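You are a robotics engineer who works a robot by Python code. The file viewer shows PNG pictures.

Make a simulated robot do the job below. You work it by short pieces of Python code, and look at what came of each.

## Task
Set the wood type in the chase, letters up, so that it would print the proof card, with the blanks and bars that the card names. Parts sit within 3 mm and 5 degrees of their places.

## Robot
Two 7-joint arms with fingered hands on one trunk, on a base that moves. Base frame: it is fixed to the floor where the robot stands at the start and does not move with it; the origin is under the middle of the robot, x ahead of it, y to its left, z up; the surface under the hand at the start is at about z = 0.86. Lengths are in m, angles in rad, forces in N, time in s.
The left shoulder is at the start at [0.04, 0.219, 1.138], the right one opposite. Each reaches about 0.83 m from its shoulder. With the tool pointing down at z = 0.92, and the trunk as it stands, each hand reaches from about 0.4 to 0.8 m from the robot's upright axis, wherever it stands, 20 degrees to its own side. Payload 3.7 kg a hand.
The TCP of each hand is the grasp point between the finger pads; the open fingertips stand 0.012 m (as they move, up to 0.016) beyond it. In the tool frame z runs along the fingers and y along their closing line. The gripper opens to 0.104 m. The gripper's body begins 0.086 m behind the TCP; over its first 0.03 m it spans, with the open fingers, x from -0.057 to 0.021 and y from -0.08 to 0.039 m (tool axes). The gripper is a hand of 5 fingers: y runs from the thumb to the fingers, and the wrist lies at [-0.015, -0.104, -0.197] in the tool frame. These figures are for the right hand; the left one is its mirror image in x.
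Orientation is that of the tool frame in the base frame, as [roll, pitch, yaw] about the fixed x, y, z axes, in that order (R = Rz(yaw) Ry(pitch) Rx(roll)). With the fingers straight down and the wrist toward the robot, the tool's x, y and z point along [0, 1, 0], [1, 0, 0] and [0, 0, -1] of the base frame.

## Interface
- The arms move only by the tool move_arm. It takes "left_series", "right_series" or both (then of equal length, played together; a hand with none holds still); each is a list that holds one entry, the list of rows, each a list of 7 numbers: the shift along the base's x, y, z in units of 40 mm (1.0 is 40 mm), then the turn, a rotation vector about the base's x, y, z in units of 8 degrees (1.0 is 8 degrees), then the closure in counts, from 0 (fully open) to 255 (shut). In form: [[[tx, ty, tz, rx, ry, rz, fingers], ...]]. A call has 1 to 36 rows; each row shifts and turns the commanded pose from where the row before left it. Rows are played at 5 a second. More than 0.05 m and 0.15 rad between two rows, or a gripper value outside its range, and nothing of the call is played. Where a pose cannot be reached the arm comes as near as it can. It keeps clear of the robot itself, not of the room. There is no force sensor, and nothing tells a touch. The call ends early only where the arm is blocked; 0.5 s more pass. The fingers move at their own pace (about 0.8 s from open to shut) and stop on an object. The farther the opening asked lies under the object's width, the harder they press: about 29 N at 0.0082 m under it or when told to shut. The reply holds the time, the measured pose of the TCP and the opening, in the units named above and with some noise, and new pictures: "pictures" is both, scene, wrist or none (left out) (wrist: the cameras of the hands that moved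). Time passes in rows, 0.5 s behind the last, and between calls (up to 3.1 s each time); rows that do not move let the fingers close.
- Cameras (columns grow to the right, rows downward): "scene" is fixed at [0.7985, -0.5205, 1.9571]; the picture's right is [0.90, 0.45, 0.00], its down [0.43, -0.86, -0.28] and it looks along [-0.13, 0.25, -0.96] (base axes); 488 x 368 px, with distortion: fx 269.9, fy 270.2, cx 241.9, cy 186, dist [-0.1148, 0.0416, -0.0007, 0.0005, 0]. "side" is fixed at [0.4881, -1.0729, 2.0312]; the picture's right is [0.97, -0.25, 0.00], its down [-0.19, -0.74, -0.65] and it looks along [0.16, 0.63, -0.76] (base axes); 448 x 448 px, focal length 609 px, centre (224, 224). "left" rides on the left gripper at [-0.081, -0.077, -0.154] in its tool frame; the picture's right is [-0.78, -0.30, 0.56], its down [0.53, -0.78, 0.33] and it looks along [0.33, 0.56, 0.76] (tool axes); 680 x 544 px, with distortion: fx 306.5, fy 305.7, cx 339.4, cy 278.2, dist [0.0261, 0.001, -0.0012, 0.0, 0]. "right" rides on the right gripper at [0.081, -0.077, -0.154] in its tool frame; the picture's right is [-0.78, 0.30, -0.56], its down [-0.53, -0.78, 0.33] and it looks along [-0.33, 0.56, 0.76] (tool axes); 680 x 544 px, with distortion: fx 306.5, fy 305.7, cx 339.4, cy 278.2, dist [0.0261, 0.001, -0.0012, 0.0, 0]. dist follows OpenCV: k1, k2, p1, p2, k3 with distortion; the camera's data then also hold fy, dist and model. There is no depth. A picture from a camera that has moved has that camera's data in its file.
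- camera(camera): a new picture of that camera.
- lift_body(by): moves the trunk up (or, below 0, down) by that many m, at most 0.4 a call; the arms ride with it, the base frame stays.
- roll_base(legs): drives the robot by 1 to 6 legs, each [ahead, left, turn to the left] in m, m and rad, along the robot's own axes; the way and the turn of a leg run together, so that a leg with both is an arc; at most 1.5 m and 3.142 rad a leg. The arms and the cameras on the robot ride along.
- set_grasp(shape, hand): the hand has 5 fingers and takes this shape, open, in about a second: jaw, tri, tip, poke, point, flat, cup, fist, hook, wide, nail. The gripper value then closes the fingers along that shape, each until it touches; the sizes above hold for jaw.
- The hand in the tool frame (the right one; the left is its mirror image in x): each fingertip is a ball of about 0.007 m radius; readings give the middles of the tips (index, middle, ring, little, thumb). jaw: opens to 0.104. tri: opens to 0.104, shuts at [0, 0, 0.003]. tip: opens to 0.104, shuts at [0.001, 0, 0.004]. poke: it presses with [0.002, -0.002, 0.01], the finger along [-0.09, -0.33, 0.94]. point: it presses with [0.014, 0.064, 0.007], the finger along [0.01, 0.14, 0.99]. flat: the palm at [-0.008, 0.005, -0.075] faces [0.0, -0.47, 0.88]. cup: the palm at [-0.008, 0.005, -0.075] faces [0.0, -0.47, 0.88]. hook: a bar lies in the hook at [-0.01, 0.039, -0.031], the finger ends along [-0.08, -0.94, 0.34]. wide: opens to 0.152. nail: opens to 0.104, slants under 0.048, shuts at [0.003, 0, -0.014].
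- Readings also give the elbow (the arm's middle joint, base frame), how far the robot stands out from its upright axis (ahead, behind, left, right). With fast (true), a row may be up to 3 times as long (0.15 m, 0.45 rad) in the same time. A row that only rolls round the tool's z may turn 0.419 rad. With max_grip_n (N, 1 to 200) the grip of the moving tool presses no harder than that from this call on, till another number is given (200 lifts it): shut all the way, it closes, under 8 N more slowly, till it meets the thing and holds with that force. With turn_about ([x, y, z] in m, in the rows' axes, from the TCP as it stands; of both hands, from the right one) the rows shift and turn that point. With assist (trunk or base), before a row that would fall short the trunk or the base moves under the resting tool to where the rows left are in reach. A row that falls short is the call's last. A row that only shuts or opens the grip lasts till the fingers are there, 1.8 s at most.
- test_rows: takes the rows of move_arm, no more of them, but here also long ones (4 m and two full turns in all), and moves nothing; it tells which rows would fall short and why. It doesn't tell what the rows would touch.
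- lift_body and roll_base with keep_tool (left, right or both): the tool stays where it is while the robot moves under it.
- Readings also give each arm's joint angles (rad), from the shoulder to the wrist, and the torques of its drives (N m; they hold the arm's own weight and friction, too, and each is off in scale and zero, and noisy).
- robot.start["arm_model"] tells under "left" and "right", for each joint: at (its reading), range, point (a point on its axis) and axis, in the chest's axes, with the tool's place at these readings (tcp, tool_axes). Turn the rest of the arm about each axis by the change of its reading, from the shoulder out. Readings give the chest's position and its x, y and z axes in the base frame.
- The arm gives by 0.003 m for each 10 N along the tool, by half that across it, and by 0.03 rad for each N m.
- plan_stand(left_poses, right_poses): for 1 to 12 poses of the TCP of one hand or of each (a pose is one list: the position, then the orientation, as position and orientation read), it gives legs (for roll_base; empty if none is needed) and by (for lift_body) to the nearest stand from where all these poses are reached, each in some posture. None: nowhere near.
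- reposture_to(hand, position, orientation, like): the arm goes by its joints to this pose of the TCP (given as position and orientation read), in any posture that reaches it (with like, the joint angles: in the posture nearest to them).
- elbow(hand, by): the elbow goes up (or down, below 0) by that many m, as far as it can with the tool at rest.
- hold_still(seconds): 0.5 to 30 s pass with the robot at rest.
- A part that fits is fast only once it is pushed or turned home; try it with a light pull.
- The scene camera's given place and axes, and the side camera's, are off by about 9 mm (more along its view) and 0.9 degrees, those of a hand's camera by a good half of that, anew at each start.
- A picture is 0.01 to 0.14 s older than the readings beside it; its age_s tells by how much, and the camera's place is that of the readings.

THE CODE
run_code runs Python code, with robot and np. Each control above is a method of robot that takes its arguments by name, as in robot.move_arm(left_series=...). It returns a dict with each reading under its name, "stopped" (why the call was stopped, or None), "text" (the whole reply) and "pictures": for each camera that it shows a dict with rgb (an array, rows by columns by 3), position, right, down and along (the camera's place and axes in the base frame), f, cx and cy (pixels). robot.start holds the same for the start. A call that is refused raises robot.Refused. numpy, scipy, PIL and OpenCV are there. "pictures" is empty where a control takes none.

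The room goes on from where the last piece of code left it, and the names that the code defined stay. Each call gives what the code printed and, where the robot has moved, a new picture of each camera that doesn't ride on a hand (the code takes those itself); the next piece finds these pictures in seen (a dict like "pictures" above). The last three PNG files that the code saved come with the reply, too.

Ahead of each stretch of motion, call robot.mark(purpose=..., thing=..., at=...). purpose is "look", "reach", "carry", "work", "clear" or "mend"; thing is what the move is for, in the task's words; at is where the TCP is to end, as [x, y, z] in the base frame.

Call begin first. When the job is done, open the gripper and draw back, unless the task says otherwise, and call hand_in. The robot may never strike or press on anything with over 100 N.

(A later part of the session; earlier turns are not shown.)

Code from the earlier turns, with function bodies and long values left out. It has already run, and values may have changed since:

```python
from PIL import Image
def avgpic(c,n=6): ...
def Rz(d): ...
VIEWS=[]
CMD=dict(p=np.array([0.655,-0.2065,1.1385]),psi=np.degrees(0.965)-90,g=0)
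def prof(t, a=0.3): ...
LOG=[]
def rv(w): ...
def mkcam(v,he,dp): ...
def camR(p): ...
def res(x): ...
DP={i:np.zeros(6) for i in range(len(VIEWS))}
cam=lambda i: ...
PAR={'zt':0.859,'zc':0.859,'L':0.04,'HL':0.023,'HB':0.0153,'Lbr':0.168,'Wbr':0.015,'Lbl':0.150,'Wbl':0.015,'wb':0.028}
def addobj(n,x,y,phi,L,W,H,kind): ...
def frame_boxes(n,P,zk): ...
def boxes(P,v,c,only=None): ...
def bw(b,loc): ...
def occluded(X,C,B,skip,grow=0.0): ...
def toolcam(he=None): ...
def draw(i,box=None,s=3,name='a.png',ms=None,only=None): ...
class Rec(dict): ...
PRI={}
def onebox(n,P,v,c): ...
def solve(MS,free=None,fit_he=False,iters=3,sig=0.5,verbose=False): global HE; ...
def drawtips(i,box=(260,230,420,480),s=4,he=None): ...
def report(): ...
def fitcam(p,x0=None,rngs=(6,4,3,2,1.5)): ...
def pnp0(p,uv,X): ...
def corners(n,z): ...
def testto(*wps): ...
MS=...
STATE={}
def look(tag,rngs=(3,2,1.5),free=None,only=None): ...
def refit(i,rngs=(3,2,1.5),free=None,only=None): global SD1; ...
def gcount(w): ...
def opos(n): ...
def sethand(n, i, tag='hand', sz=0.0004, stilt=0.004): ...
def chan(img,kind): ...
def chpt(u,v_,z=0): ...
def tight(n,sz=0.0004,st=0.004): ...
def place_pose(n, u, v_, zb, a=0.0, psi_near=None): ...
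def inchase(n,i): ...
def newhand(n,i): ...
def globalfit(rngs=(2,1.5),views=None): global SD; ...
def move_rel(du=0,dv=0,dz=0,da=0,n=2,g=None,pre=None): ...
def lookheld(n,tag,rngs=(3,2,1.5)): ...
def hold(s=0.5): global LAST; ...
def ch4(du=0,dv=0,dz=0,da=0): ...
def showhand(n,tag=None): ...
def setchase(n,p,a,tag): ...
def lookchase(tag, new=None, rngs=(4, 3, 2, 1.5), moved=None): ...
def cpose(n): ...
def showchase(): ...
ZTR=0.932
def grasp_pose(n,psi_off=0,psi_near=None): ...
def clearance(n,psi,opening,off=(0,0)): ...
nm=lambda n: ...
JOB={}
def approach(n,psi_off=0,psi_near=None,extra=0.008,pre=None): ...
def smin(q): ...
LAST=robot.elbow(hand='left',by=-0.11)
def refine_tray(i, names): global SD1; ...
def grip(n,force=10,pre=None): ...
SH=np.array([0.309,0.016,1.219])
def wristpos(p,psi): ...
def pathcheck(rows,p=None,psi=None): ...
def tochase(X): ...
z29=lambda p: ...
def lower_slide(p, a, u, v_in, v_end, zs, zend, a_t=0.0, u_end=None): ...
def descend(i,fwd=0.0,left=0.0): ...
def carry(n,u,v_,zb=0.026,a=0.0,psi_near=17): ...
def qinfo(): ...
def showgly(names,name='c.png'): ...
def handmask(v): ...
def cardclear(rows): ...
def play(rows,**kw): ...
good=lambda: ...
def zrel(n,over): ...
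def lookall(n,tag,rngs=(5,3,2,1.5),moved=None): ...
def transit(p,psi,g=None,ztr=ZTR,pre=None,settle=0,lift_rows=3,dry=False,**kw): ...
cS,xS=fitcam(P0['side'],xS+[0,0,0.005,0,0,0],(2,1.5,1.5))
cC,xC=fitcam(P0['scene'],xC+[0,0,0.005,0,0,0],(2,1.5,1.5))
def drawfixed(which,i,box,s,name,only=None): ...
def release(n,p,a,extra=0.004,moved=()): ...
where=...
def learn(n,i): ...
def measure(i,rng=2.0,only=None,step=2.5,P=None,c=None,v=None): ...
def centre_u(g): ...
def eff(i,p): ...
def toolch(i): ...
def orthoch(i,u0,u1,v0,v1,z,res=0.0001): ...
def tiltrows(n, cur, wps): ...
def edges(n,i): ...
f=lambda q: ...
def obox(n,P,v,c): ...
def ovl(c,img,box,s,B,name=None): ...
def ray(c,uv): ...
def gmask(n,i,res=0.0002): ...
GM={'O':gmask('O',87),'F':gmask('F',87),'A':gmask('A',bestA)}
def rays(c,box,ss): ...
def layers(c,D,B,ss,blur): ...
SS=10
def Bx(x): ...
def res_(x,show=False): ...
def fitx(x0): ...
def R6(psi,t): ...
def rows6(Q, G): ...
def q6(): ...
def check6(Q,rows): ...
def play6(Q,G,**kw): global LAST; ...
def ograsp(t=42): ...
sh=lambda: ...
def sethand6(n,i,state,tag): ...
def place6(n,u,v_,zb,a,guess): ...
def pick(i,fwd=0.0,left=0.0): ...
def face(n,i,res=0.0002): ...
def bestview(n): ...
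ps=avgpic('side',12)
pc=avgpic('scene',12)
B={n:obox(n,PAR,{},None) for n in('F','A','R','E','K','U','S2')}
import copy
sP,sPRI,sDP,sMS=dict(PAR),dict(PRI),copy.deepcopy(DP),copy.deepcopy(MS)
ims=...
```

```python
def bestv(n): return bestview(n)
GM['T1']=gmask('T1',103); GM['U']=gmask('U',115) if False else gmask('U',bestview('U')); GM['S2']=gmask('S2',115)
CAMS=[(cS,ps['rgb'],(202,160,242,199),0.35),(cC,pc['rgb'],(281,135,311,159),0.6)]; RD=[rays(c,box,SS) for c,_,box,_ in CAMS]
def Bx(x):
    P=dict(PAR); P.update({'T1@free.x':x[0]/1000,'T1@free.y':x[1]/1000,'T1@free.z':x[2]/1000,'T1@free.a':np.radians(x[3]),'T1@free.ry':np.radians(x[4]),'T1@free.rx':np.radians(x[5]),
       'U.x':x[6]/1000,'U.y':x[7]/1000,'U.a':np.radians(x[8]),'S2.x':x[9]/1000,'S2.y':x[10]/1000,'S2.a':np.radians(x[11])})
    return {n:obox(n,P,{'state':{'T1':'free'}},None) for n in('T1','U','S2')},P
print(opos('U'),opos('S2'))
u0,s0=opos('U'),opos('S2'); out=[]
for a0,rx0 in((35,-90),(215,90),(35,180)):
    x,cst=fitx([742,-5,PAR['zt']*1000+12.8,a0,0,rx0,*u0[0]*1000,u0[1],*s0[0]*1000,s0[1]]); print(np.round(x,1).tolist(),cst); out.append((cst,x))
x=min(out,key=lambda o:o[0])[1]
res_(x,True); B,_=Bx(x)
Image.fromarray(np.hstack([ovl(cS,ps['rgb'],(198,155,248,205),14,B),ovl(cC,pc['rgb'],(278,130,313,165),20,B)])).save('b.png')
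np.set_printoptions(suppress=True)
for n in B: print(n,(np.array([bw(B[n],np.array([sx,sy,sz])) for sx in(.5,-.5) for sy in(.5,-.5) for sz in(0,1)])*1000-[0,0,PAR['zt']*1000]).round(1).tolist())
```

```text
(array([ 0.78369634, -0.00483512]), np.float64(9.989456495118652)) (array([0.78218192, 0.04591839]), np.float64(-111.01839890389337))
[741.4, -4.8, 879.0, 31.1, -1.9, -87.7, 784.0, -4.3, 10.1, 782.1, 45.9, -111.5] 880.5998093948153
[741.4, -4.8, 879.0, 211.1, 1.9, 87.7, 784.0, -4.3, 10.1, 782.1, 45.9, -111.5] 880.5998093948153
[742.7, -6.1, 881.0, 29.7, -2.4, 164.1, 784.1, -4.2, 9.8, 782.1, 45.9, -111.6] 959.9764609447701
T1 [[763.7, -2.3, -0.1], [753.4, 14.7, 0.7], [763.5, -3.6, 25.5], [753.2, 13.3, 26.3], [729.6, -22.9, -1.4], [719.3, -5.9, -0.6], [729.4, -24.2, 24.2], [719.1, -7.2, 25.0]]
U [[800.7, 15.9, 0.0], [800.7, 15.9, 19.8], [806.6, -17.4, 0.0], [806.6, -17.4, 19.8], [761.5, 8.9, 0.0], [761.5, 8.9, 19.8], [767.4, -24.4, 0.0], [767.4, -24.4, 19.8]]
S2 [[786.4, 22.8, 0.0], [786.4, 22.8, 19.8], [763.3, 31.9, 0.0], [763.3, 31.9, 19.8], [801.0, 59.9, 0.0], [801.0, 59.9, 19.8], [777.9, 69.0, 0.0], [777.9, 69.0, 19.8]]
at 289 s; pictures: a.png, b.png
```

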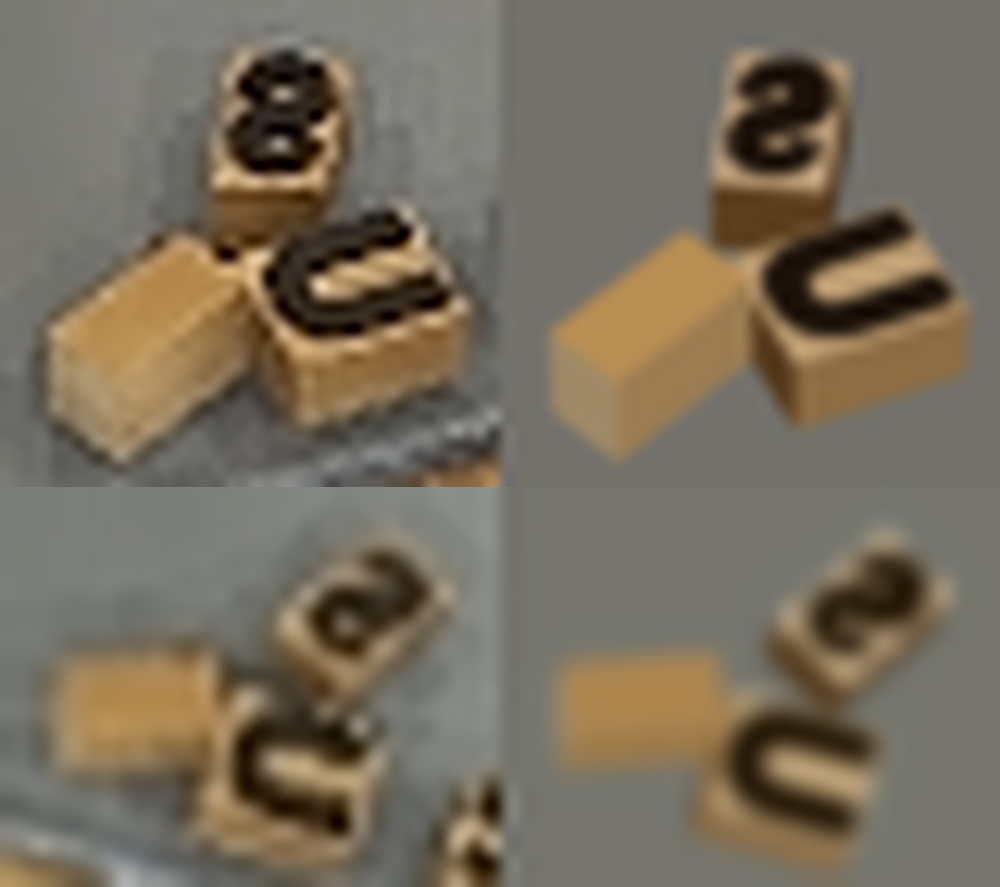

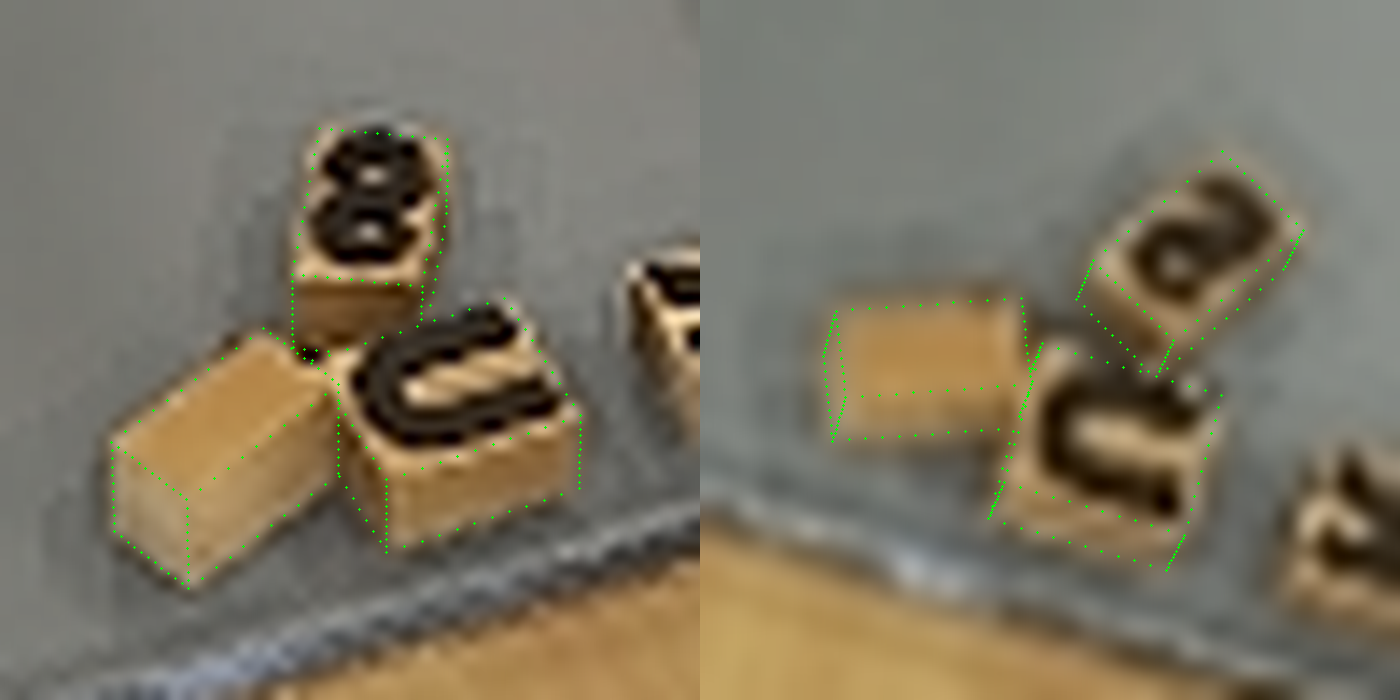

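```python
_,P_=Bx(x)
for k in P_:
    if k.startswith('T1@free'): PAR[k]=P_[k]
if PAR['T1@free.rx']>0: print('flip'); PAR['T1@free.a']-=np.pi
PAR['T1@free.rx']=-np.pi/2; PAR['T1@free.ry']=0.0; PAR['T1@free.z']=PAR['zt']+PAR['wT']/2
PRI['T1@free.rx']=(-np.pi/2,0.002); PRI['T1@free.ry']=(0,0.002); PRI['T1@free.z']=(PAR['T1@free.z'],0.0002)
STATE['T1']='free'; print(np.degrees(PAR['T1@free.a']))
for j in MS: MS[j].pop('U',None)
def path6(qe,g=None,ztr=ZTR,v=0.046,w=7.5,vz=0.014,A=0.3,lead=0.75,tspan=(0,1),gdelay=1,bulge=0.0,n=None):
    q0=q6(); d=np.array(qe)-q0; up=max(ztr-q0[2],0); up=up if up>0.004 else 0.0; dn=d[2]-up
    nu=int(np.ceil(up*1.35/vz)) if up else 0; nd=int(max(2,np.ceil(abs(dn)*1.35/vz)))
    n=n or int(max(4,np.ceil(max(np.linalg.norm(d[:2])/v,np.hypot(d[3],d[4]/(tspan[1]-tspan[0]))/w)/(1-A))))
    s0=int(round(nu*lead))-(1 if nu else 0); s0=max(s0,0); tail=max(1,nd-3); N=s0+n+tail; k=np.arange(N+1); s=prof((k-s0)/n,A)
    Q=q0+np.outer(s,d*[1,1,0,1,0]); Q[:,4]+=d[4]*prof(((k-s0)/n-tspan[0])/(tspan[1]-tspan[0]),A); Q[:,0]+=bulge*np.sin(np.pi*s)
    Q[:,2]+=(up*prof(k/nu) if nu else 0)+dn*prof((k-(N-nd))/nd)
    g0=CMD['g']; g1=g0 if g is None else g; G=g0+(g1-g0)*np.clip((k[1:]-s0-gdelay)/3,0,1)
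    wd=[np.linalg.norm(q[:3]+R6(*q[3:])@[0.015,-0.104,-0.197]-SH) for q in Q]; print('rows',N,'wrist dist',np.round([min(wd),max(wd)],3))
    return Q,G
def test6(*qs):
    Q=[q6()]
    for q in qs:
        q=np.array(q,float); m=int(max(1,np.ceil(np.abs(q[3:]-Q[-1][3:]).max()/20))); a_=Q[-1]; Q+=[a_+(q-a_)*(s+1)/m for s in range(m)]
    Q=np.array(Q); return check6(Q,rows6(Q,[CMD['g']]*(len(Q)-1)))
zt=PAR['zt']; T0=np.array([PAR['T1@free.x'],PAR['T1@free.y']])
qA=np.r_[T0,zt+0.0227,-59,0]; qB=np.r_[0.705,0.015,zt+0.0227,-72,0]; qC=np.r_[0.705,0.02,zt+0.016,18,-46]; qD=np.r_[chpt(0.054,0.019,0.024),18,44]
up=lambda q:np.r_[q[:2],0.93,q[3:]]
test6(up(q6()),up(qA),qA,qB,up(qB),up(qC),qC,up(qC),up(qD),qD)
```

```text
31.097250262619657
card 0.062 body over tray 0.006 step 0.064 20.2
every row is in reach
left fingertips at the last pose, as now bent (base frame): [[0.662, -0.254, 0.884], [0.665, -0.287, 0.934], [0.66, -0.282, 0.95], [0.658, -0.278, 0.962], [0.653, -0.256, 0.886]]
at 289 s; pictures: scene, side
```

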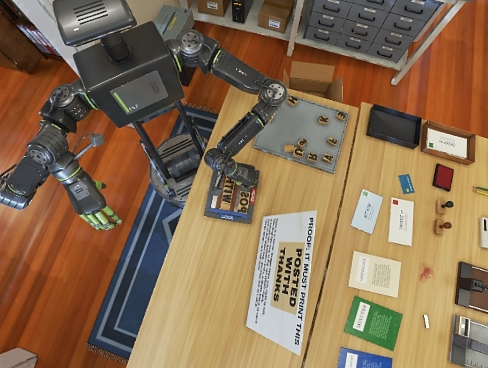

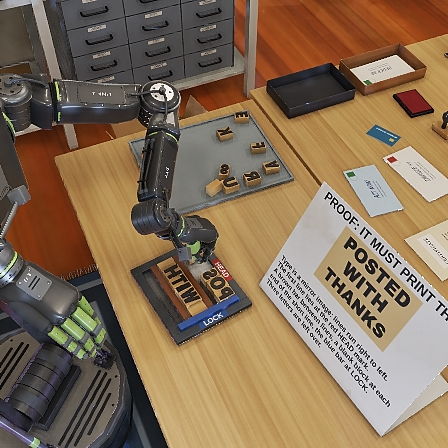

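```python
robot.mark(purpose='mend',thing='letter T',at=list(map(float,qA[:3])))
f_=np.array([np.cos(np.radians(-59)),np.sin(np.radians(-59))])
Q,G=path6(np.r_[T0-0.0003*f_,0.914,-59,0],g=gcount(0.032),w=8.4); play6(Q,G)
i=look('hover T1',rngs=(5,4,3,2,1.5),free=lambda k:k.startswith(('T1@free','U.')))
sh=lambda n: print({k:round(float(PAR[k]*(1000 if k[-2]=='.' and k[-1] in 'xyz' else 57.296)),1) for k in PAR if k.startswith(n)})
sh('T1@free'); sh('U.')
draw(i,(200,150,540,450),3,'a.png',MS[i])
```

```text
rows 16 wrist dist [0.324 0.413]
card 0.104 body over tray 0.033 step 0.026 7.8
every row is in reach
left fingertips at the last pose, as now bent (base frame): [[0.74, -0.009, 0.91], [0.745, 0.004, 0.968], [0.757, 0.014, 0.975], [0.766, 0.021, 0.981], [0.737, 0.0, 0.911]]
t 293.2 cmd [  0.7412  -0.0045   0.914  -59.       0.    ] err mm [-0.9  1.9  0.6] rot [0.35 0.15 0.34] w 0.033
[1.328, 1.613, -1.714, 1.794, 1.735, -0.579, -0.386] 0.061 [0.4931, 0.2748, 1.217]
view 119 hover T1 tool-cmd mm [-1.2  1.2 -0.2] rot [0.34 0.22 0.24] dp [-0.3 -0.5 -0.2  0.5  0.4 -0.8]
{'T1@free.x': 741.1, 'T1@free.y': -5.3, 'T1@free.z': 879.4, 'T1@free.a': 31.7, 'T1@free.ry': -0.0, 'T1@free.rx': -90.0}
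{'U.x': 784.4, 'U.y': -5.1, 'U.a': 9.5}
at 293 s; pictures: scene, side, a.png
```

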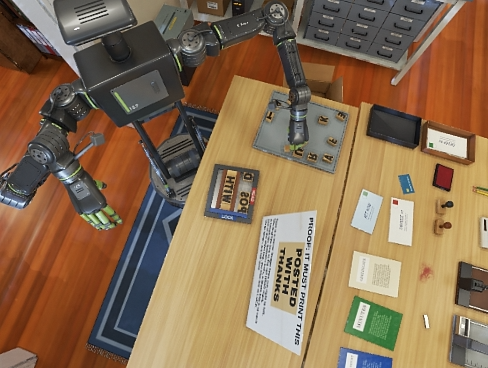

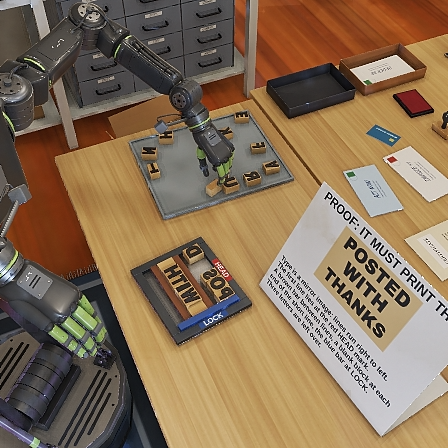

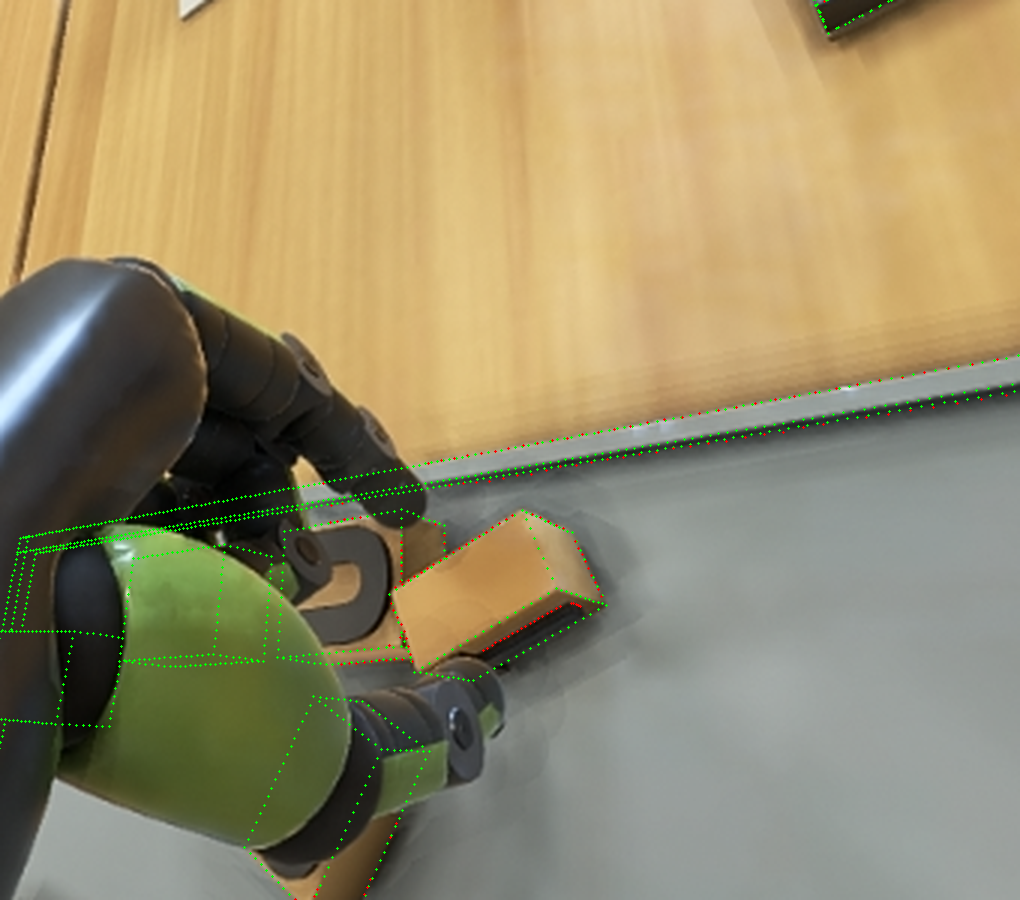

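```python
T0=np.array([PAR['T1@free.x'],PAR['T1@free.y']]); psiA=np.degrees(PAR['T1@free.a'])-90
E=VIEWS[i]['err']; qA=np.r_[T0-0.0002*f_-0.6*E[:2],zt+0.0222,psiA,0]
d=qA-q6(); k=np.arange(6); Q=q6()+np.outer(prof(k/2),d*[1,1,0,1,0])+np.outer(prof(k/5),d*[0,0,1,0,0]); play6(Q,[CMD['g']]*5)
i=look('at T1',free=lambda k:k.startswith('T1@free')); sh('T1@free')
def tipsin(n,i):
    c=cam(i); b=obox(n,PAR,VIEWS[i],c); out=[((b[1].T@(c['tp']+c['tR']@LAST['left_fingertips'][j]-b[0])-[0,0,b[2][2]])*1000).round(1) for j in(0,4)]; print('tips in the frame of',n,out); return out
ti=tipsin('T1',i); assert abs(ti[0][2]+ti[1][2]+19.8)<6
play6(np.array([q6(),q6()]),[255.],max_grip_n=6); print(LAST['left_fingertips'][0],LAST['left_fingertips'][4])
i=look('grip T1',free=lambda k:k.startswith('T1@free')); sh('T1@free'); tipsin('T1',i)
draw(i,(230,200,450,420),4,'a.png',MS[i])
```

```text
card 0.236 body over tray 0.012 step 0.007 0.4
every row is in reach
left fingertips at the last pose, as now bent (base frame): [[0.752, -0.025, 0.885], [0.746, 0.002, 0.937], [0.758, 0.013, 0.945], [0.766, 0.02, 0.951], [0.727, 0.015, 0.886]]
t 294.5 cmd [  0.7417  -0.0058   0.8888 -58.253    0.    ] err mm [-2.  -1.   0.3] rot [ 0.28  0.37 -0.12] w 0.033
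[1.283, 1.573, -1.745, 1.763, 1.726, -0.501, -0.38] 0.053 [0.5029, 0.2664, 1.2139]
view 120 at T1 tool-cmd mm [-1.2 -0.6 -0.6] rot [ 0.35  0.41 -0.02] dp [ 0.5  0.2 -0.6  0.8  0.1  0.3]
{'T1@free.x': 740.9, 'T1@free.y': -5.4, 'T1@free.z': 879.4, 'T1@free.a': 31.4, 'T1@free.ry': -0.0, 'T1@free.rx': -90.0}
tips in the frame of T1 [array([ -1.3,  -4.9, -33.6]), array([-0.7, -5.6, 13.7])]
card 0.237 body over tray 0.012 step 0.0 0.0
every row is in reach
left fingertips at the last pose, as now bent (base frame): [[0.752, -0.025, 0.885], [0.746, 0.002, 0.937], [0.758, 0.013, 0.945], [0.766, 0.02, 0.951], [0.727, 0.015, 0.886]]
t 295.6 cmd [  0.7417  -0.0058   0.8888 -58.253    0.    ] err mm [-1.9 -1.3  0.7] rot [ 0.23  0.34 -0.01] w 0.0224
[1.283, 1.574, -1.745, 1.765, 1.724, -0.501, -0.379] 0.053 [0.5029, 0.2664, 1.2139]
[0.0003, 0.0154, 0.0029] [-0.0008, -0.0193, 0.0032]
view 121 grip T1 tool-cmd mm [-1.2 -0.8 -0.2] rot [0.31 0.37 0.01] dp [ 0.4  0.2 -0.5  0.8 -0.1 -0.2]
{'T1@free.x': 741.1, 'T1@free.y': -5.2, 'T1@free.z': 879.4, 'T1@free.a': 30.8, 'T1@free.ry': -0.0, 'T1@free.rx': -90.0}
tips in the frame of T1 [array([ -0.7,  -6.1, -26.2]), array([-2.3, -6.1,  8.4])]
at 296 s; pictures: scene, side, a.png
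```

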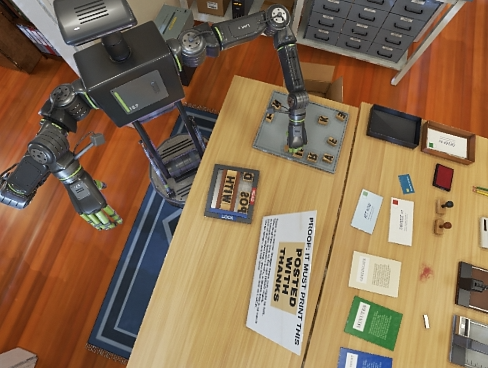

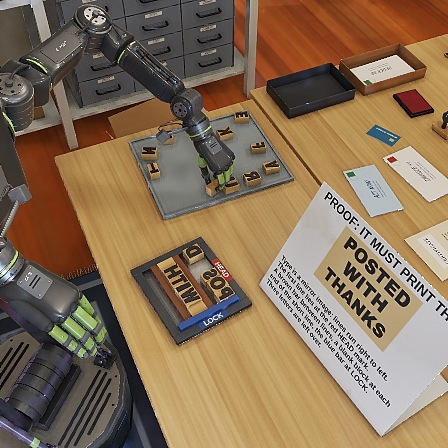

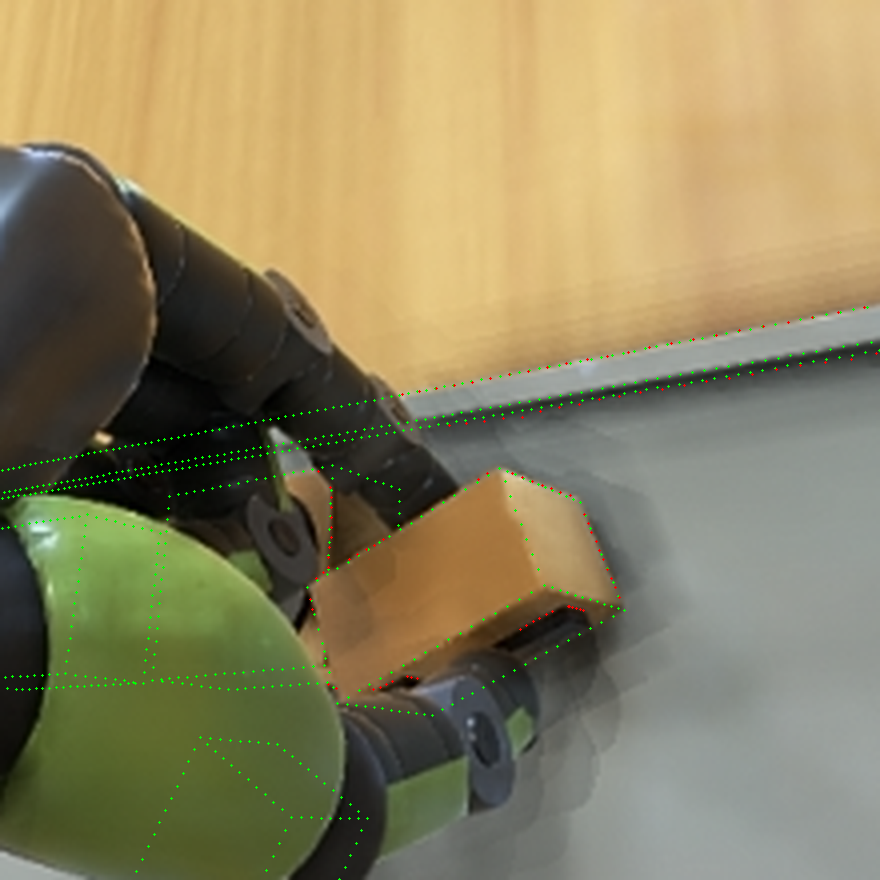

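```python
qB=np.r_[0.705,0.012,CMD['p'][2],-72.3,0]
robot.mark(purpose='mend',thing='letter T',at=list(map(float,qB[:3])))
d=qB-q6(); k=np.arange(9); Q=q6()+np.outer(prof(k/7),d*[1,0,0,0,0])+np.outer(prof((k-1)/6),d*[0,1,0,1,0]); Q[:,2]+=0.006*(prof(k/3)-prof((k-5)/3))
play6(Q,[255.]*8); assert LAST['left_gripper_width']>0.015
play6(np.array([q6(),q6()]),[gcount(0.030)])
PAR['T1@free2.x'],PAR['T1@free2.y'],PAR['T1@free2.z'],PAR['T1@free2.a'],PAR['T1@free2.rx'],PAR['T1@free2.ry']=0.705,0.013,PAR['T1@free.z'],np.radians(17.5),-np.pi/2,0.0
for s_ in('.z','.rx','.ry'): PRI['T1@free2'+s_]=PRI['T1@free'+s_]
STATE['T1']='free2'; i=look('rel T1',rngs=(5,4,3,2,1.5),free=lambda k:k.startswith('T1@free2')); sh('T1@free2')
draw(i,(230,200,450,420),4,'a.png',MS[i])
```

```text
card 0.237 body over tray 0.012 step 0.009 3.3
every row is in reach
left fingertips at the last pose, as now bent (base frame): [[0.708, -0.002, 0.886], [0.71, 0.018, 0.939], [0.725, 0.026, 0.947], [0.735, 0.03, 0.953], [0.697, 0.03, 0.886]]
t 297.6 cmd [  0.705    0.012    0.8888 -72.3      0.    ] err mm [-2.7 -0.8  1.3] rot [0.18 0.12 0.12] w 0.0224
[1.276, 1.651, -1.763, 1.798, 2.023, -0.578, -0.873] 0.061 [0.483, 0.2801, 1.2207]
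card 0.262 body over tray 0.012 step 0.0 0.0
every row is in reach
left fingertips at the last pose, as now bent (base frame): [[0.708, -0.002, 0.886], [0.71, 0.017, 0.948], [0.726, 0.024, 0.954], [0.737, 0.028, 0.96], [0.697, 0.03, 0.887]]
t 298.9 cmd [  0.705    0.012    0.8888 -72.3      0.    ] err mm [-2.8 -0.8  1.4] rot [0.18 0.12 0.12] w 0.0312
[1.276, 1.651, -1.763, 1.798, 2.021, -0.578, -0.871] 0.061 [0.483, 0.2801, 1.2207]
view 122 rel T1 tool-cmd mm [-2.5 -1.5  1.1] rot [ 0.19  0.17 -0.01] dp [ 0.9 -0.4 -0.3  0.5 -0.1 -0.3]
{'T1@free2.x': 702.9, 'T1@free2.y': 11.2, 'T1@free2.z': 879.4, 'T1@free2.a': 16.4, 'T1@free2.rx': -90.0, 'T1@free2.ry': -0.0}
at 299 s; pictures: scene, side, a.png
```

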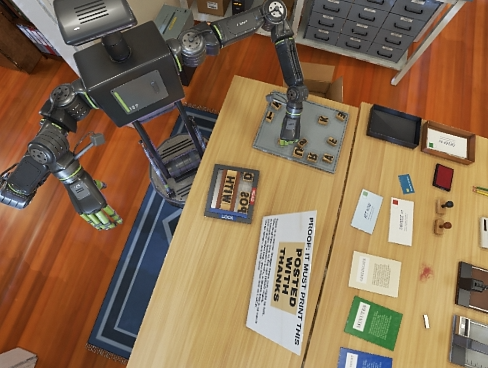

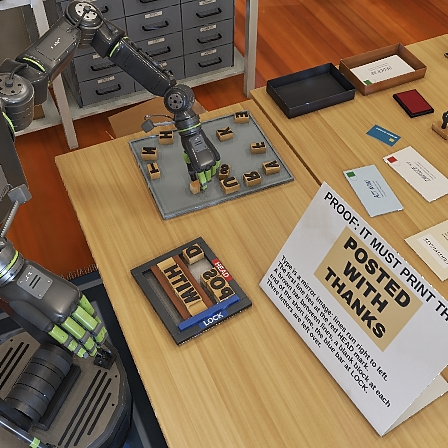

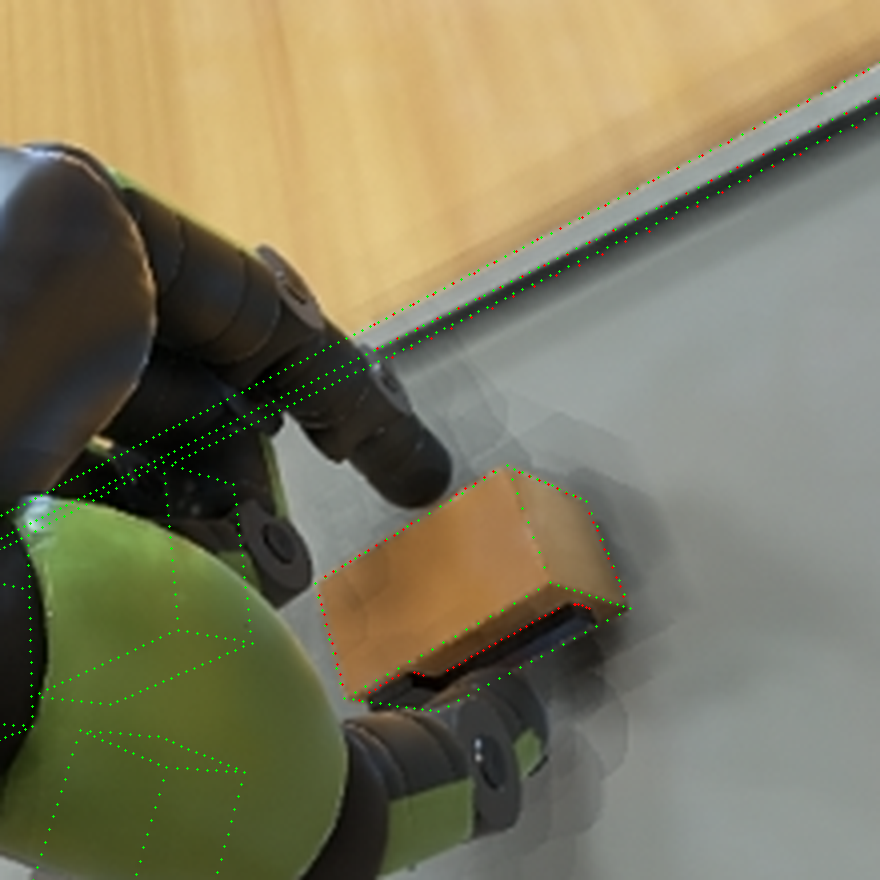

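```python
b=obox('T1',PAR,{'state':{'T1':'free2'}},None); psiC=np.degrees(PAR['T1@free2.a']); Rg=R6(psiC,-46)
qC=np.r_[b[0]+b[1]@[0,-0.0012,b[2][2]-0.0045]-Rg@[0,-0.0006,0.0035],psiC,-46]; qP=qC.copy(); qP[:3]-=Rg@[0,0,0.028]; print(qC,qP)
robot.mark(purpose='mend',thing='letter T',at=list(map(float,qC[:3])))
N=24; k=np.arange(N+1); q0=q6(); s=prof((k-2)/17,0.25)
Q=q0+np.outer(s,(qP-q0)*[1,1,0,1,1]); Q[:,2]+=(0.916-q0[2])*prof(k/4)+(qP[2]-0.916)*prof((k-14)/5); Q+=np.outer(prof((k-18)/6),qC-qP)
G=CMD['g']+(gcount(0.050)-CMD['g'])*np.clip((k[1:]-2)/3,0,1)
play6(Q,G)
i=look('at T1',free=lambda k:k.startswith('T1@free2')); sh('T1@free2'); tipsin('T1',i)
draw(i,(230,200,450,420),4,'a.png',MS[i])
```

```text
[  0.70124832   0.0189545    0.88304714  16.40663817 -46.        ] [  0.69555929   0.03827587   0.90249757  16.40663817 -46.        ]
card 0.262 body over tray 0.006 step 0.01 7.8
every row is in reach
left fingertips at the last pose, as now bent (base frame): [[0.722, 0.023, 0.88], [0.684, 0.059, 0.913], [0.676, 0.075, 0.906], [0.672, 0.085, 0.9], [0.678, 0.011, 0.881]]
t 304.5 cmd [  0.7012   0.019    0.883   16.4066 -46.    ] err mm [-0.9 -0.3  4.5] rot [-0.25  0.2   0.18] w 0.0491
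[1.852, 1.944, -2.58, 2.063, -0.354, -0.379, 2.719] 0.061 [0.3988, 0.3179, 1.1772]
view 123 at T1 tool-cmd mm [-1.3 -0.2  5.2] rot [-44.24 -12.78   0.16] dp [-0.4 -1.2  0.6  1.8 -0.2 -0.7]
{'T1@free2.x': 702.8, 'T1@free2.y': 11.0, 'T1@free2.z': 879.4, 'T1@free2.a': 16.5, 'T1@free2.rx': -90.0, 'T1@free2.ry': -0.0}
tips in the frame of T1 [array([31.4, -5.8, -4.5]), array([-33.5,  -7.3,  -4.1])]
at 304 s; pictures: scene, side, a.png
```

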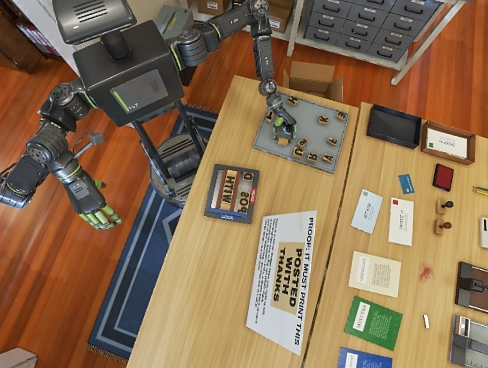

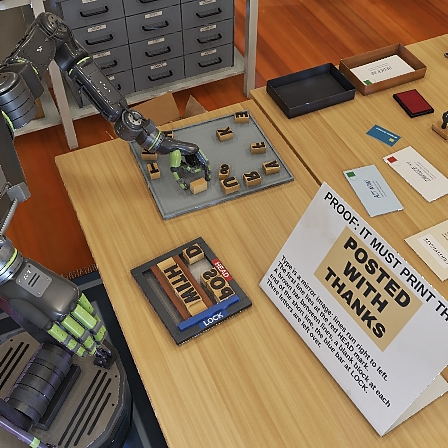

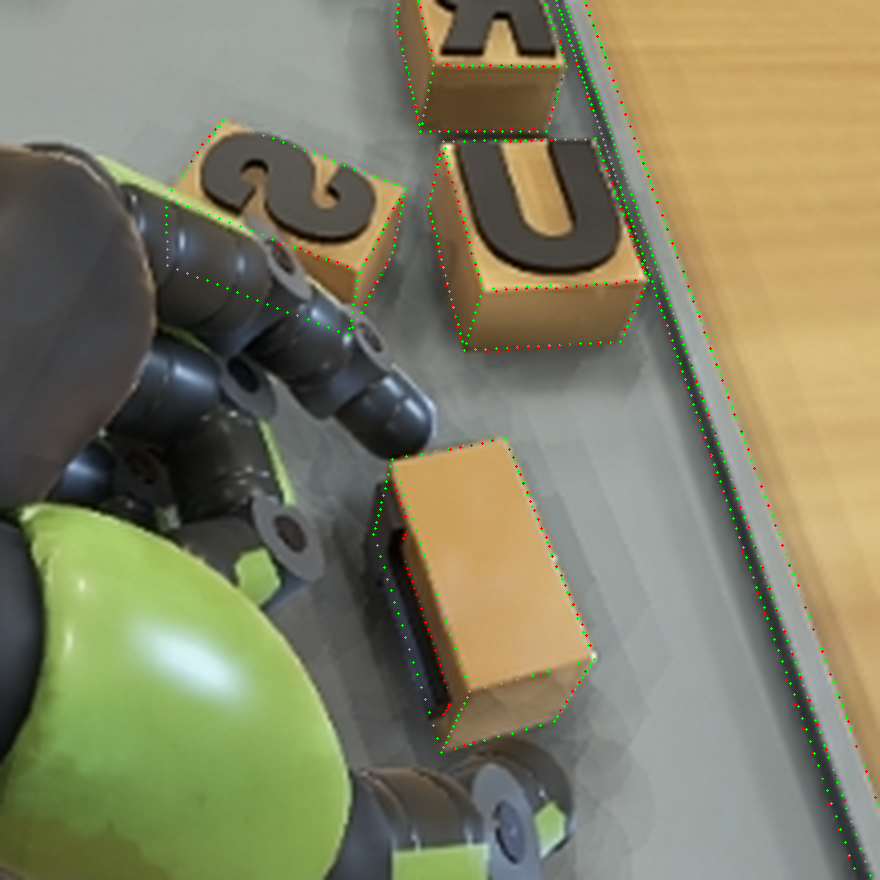

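```python
q1=q6(); q1[2]-=0.0035; q1[:2]+=0.0006*np.array([np.cos(np.radians(psiC)),np.sin(np.radians(psiC))])
play6(np.array([q6(),q1]),[CMD['g']])
i=look('at T1',free=lambda k:k.startswith('T1@free2')); ti=tipsin('T1',i)
assert max(abs(ti[0][1]),abs(ti[1][1]))<5.5 and -8<ti[0][2]<-2.5
JOB.update(n='T1',w=PAR['L'])
play6(np.array([q6(),q6()]),[255.],max_grip_n=6); print(LAST['left_fingertips'][0],LAST['left_fingertips'][4])
i=look('grip T1',free=lambda k:k.startswith('T1@free2')); sh('T1@free2'); tipsin('T1',i)
sethand6('T1',i,'free2','hand%d'%i); showhand('T1')
draw(i,(230,200,450,420),4,'a.png',MS[i])
```

```text
card 0.337 body over tray 0.003 step 0.004 0.0
every row is in reach
left fingertips at the last pose, as now bent (base frame): [[0.732, 0.026, 0.877], [0.686, 0.056, 0.906], [0.678, 0.072, 0.9], [0.673, 0.085, 0.896], [0.669, 0.008, 0.878]]
t 305.2 cmd [  0.7018   0.0191   0.8795  16.4066 -46.    ] err mm [-0.4 -0.5  5.5] rot [-0.14  0.44  0.09] w 0.0491
[1.812, 1.902, -2.58, 2.051, -0.454, -0.398, 2.848] 0.056 [0.4089, 0.313, 1.1838]
view 124 at T1 tool-cmd mm [-1.  -0.5  4.6] rot [-44.22 -12.72   0.14] dp [ 0.  -1.  -0.3  1.3 -0.6 -0.4]
tips in the frame of T1 [array([32.2, -1.7, -4.8]), array([-32.6,  -3.2,  -4.6])]
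card 0.337 body over tray 0.003 step 0.0 0.0
every row is in reach
left fingertips at the last pose, as now bent (base frame): [[0.732, 0.026, 0.877], [0.686, 0.056, 0.906], [0.678, 0.072, 0.9], [0.673, 0.085, 0.896], [0.669, 0.008, 0.878]]
t 306.7 cmd [  0.7018   0.0191   0.8795  16.4066 -46.    ] err mm [-0.4 -0.5  5.6] rot [-0.17  0.35  0.11] w 0.036
[1.813, 1.904, -2.58, 2.051, -0.454, -0.398, 2.847] 0.056 [0.4089, 0.313, 1.1838]
[0.0001, 0.0245, 0.0042] [-0.0002, -0.0255, 0.0032]
view 125 grip T1 tool-cmd mm [-1.  -0.5  4.7] rot [-44.23 -12.76   0.15] dp [-0.  -1.  -0.4  1.4 -0.2 -0.3]
{'T1@free2.x': 702.0, 'T1@free2.y': 10.8, 'T1@free2.z': 879.4, 'T1@free2.a': 16.6, 'T1@free2.rx': -90.0, 'T1@free2.ry': 0.0}
tips in the frame of T1 [array([25.6, -1.6, -5.2]), array([-24.4,  -2.8,  -4.5])]
T1@hand125 xyz mm -1.1 4.9 -1.8 a,rx,ry deg -0.21 -43.96 -0.21
at 307 s; pictures: scene, side, a.png
```

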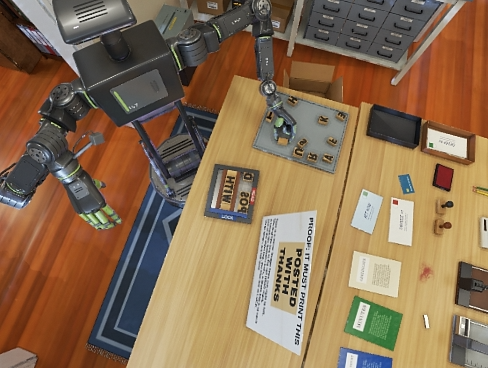

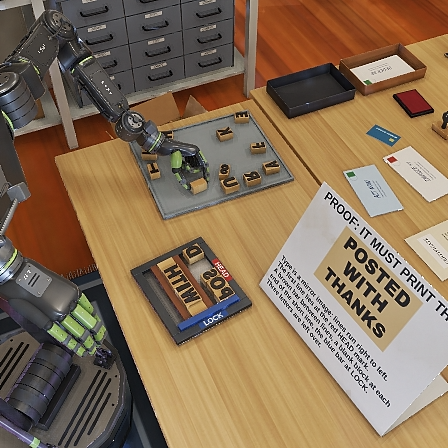

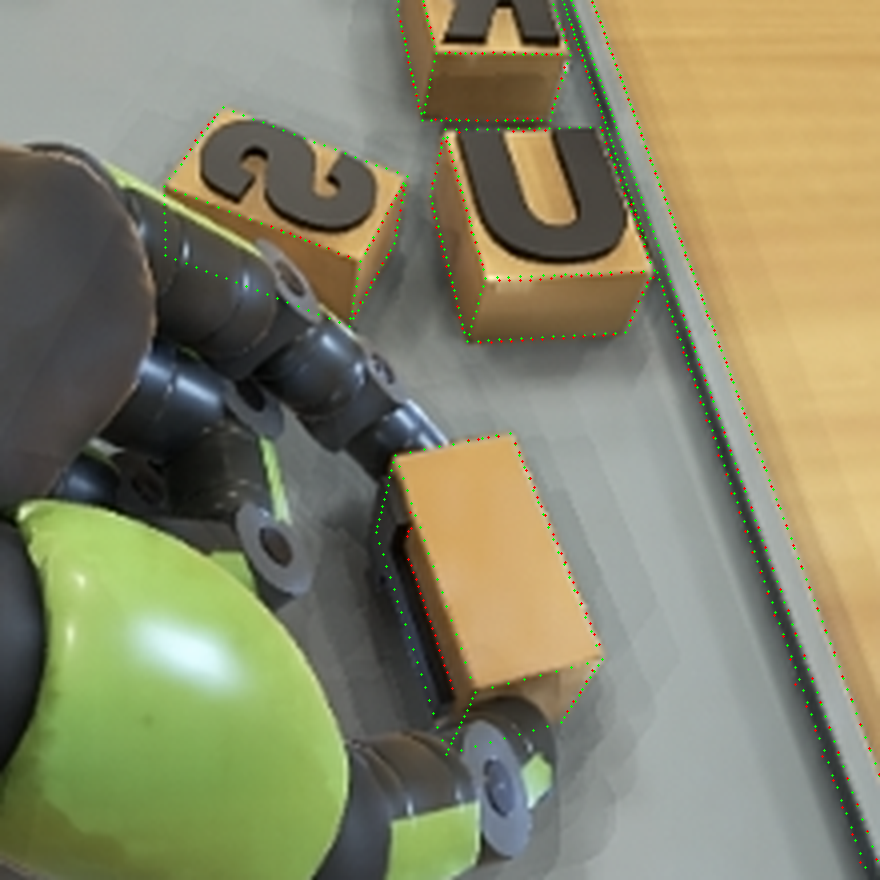

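```python
k_='T1@'+STATE['T1']; PRI[k_+'.rx']=(PAR[k_+'.rx'],0.02); PRI[k_+'.ry']=(PAR[k_+'.ry'],0.006)
qe=place6('T1',0.0535,0.0290,0.026,0,[18,44]); qf=place6('T1',0.0540,0.0222,0.005,0,[18,44]); print(qe)
N=32; k=np.arange(N+1); q0=q6(); d=qe-q0
Q=q0+np.outer(prof((k-7)/(N-8),0.35),d*[1,1,0,1,0]); Q[:,4]+=d[4]*prof((k-2)/(N-4),0.25); up=0.922-q0[2]; Q[:,2]+=up*prof(k/8)+(d[2]-up)*prof((k-(N-5))/5)
robot.mark(purpose='carry',thing='letter T',at=list(map(float,qf[:3])))
play6(Q,[255.]*N)
assert LAST['left_gripper_width']>0.02
i,p,a=lookheld('T1','hover T1',(4,3,2,1.5))
draw(i,(170,130,510,430),3,'a.png',MS[i])
```

```text
[ 0.65923658 -0.25130015  0.90830397 18.03039833 43.96368714]
card 0.072 body over tray 0.003 step 0.018 4.3
every row is in reach
left fingertips at the last pose, as now bent (base frame): [[0.68, -0.241, 0.906], [0.664, -0.281, 0.952], [0.659, -0.276, 0.97], [0.657, -0.273, 0.981], [0.633, -0.257, 0.906]]
t 314.3 cmd [ 0.6592 -0.2513  0.9083 18.0304 43.9637] err mm [-1.1  0.3  2.2] rot [-0.46  0.05  0.15] w 0.0353
[1.511, 0.148, -2.068, 1.166, 1.309, -1.943, 1.677] 0.098 [0.5853, -0.1385, 1.1929]
view 126 hover T1 tool-cmd mm [-0.1  0.7  1.7] rot [41.37 13.78  0.06] dp [0.9 0.3 0.  0.3 0.5 0.9]
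T1@hand126 xyz mm -2.5 4.9 -1.8 a,rx,ry deg -2.57 -43.94 -0.23
T1 in chase u,v,z mm [52.2 29.6 27.7] yaw -2.2 tilt u,v [0.  0.3]
at 314 s; pictures: scene, side, a.png
```

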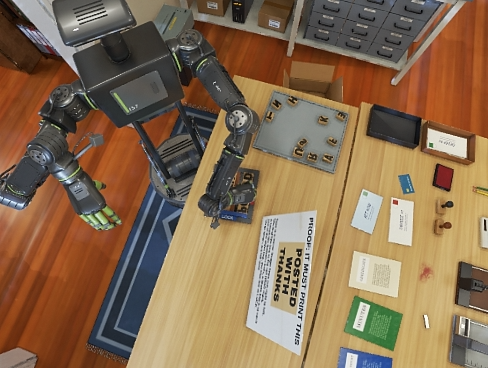

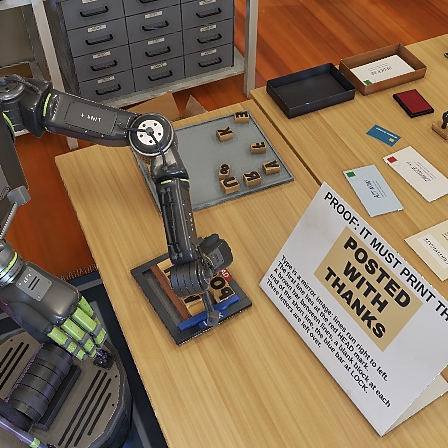

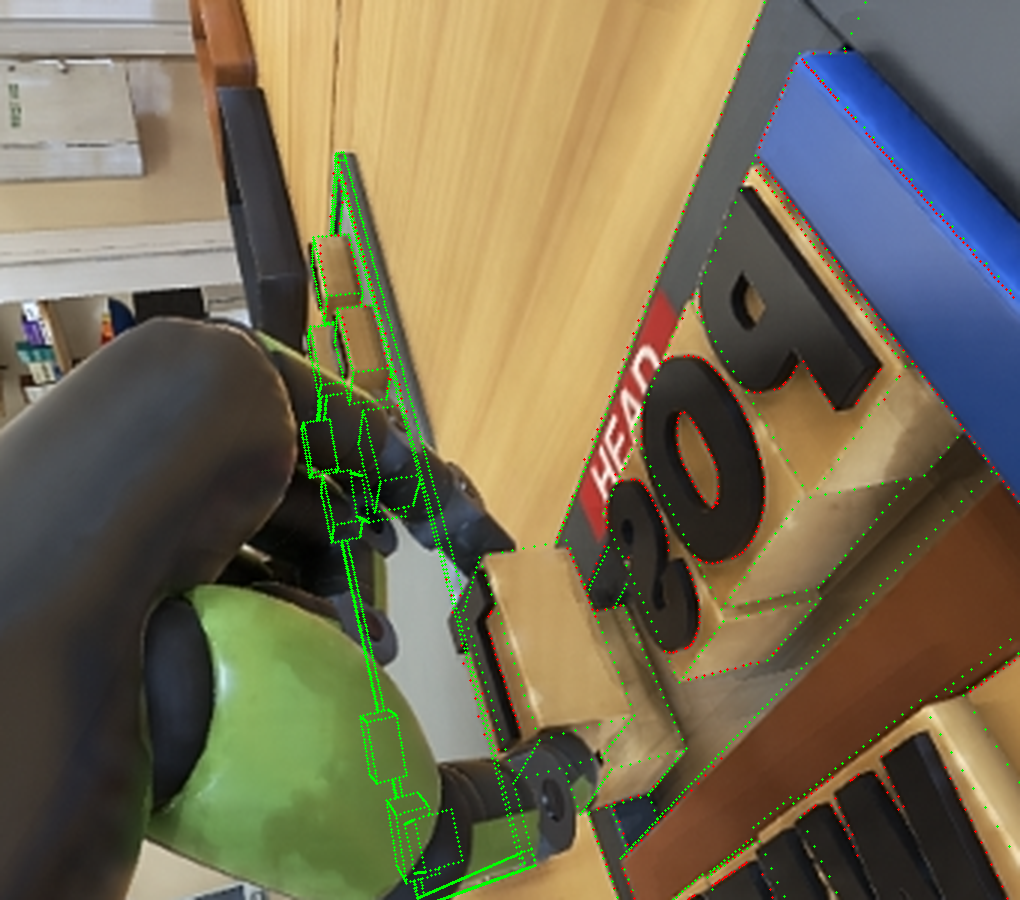

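```python
draw(125,(310,290,400,400),7,'b.png',only=['T1']); draw(126,(310,290,400,400),7,'c.png',MS[126],only=['T1'])
Image.fromarray(np.hstack([np.array(Image.open('b.png')),np.array(Image.open('c.png'))])).save('a.png')
print({n:len(m[0]) for n,m in MS[126].items()}, {k:round(v*1000,2) for k,v in SD1.items() if 'T1' in k})
```

```text
{'O': 94, 'A': 17, 'H1': 97, 'W': 89, 'R': 7, 'S1': 59, 'D': 11, 'T1': 33, 'P': 66, 'T2': 88, 'b1': 52, 'b2': 27, 'br1': 25, 'br2': 21, 'blue': 235, 'chh': 45, 'chl': 32, 'trh': 5, 'trr': 55, 'I': 4} {'T1@hand126.a': np.float64(58.69), 'T1@hand126.rx': np.float64(19.55), 'T1@hand126.ry': np.float64(5.93), 'T1@hand126.x': np.float64(1.0), 'T1@hand126.y': np.float64(0.34), 'T1@hand126.z': np.float64(0.49)}
at 314 s; pictures: b.png, c.png, a.png
```

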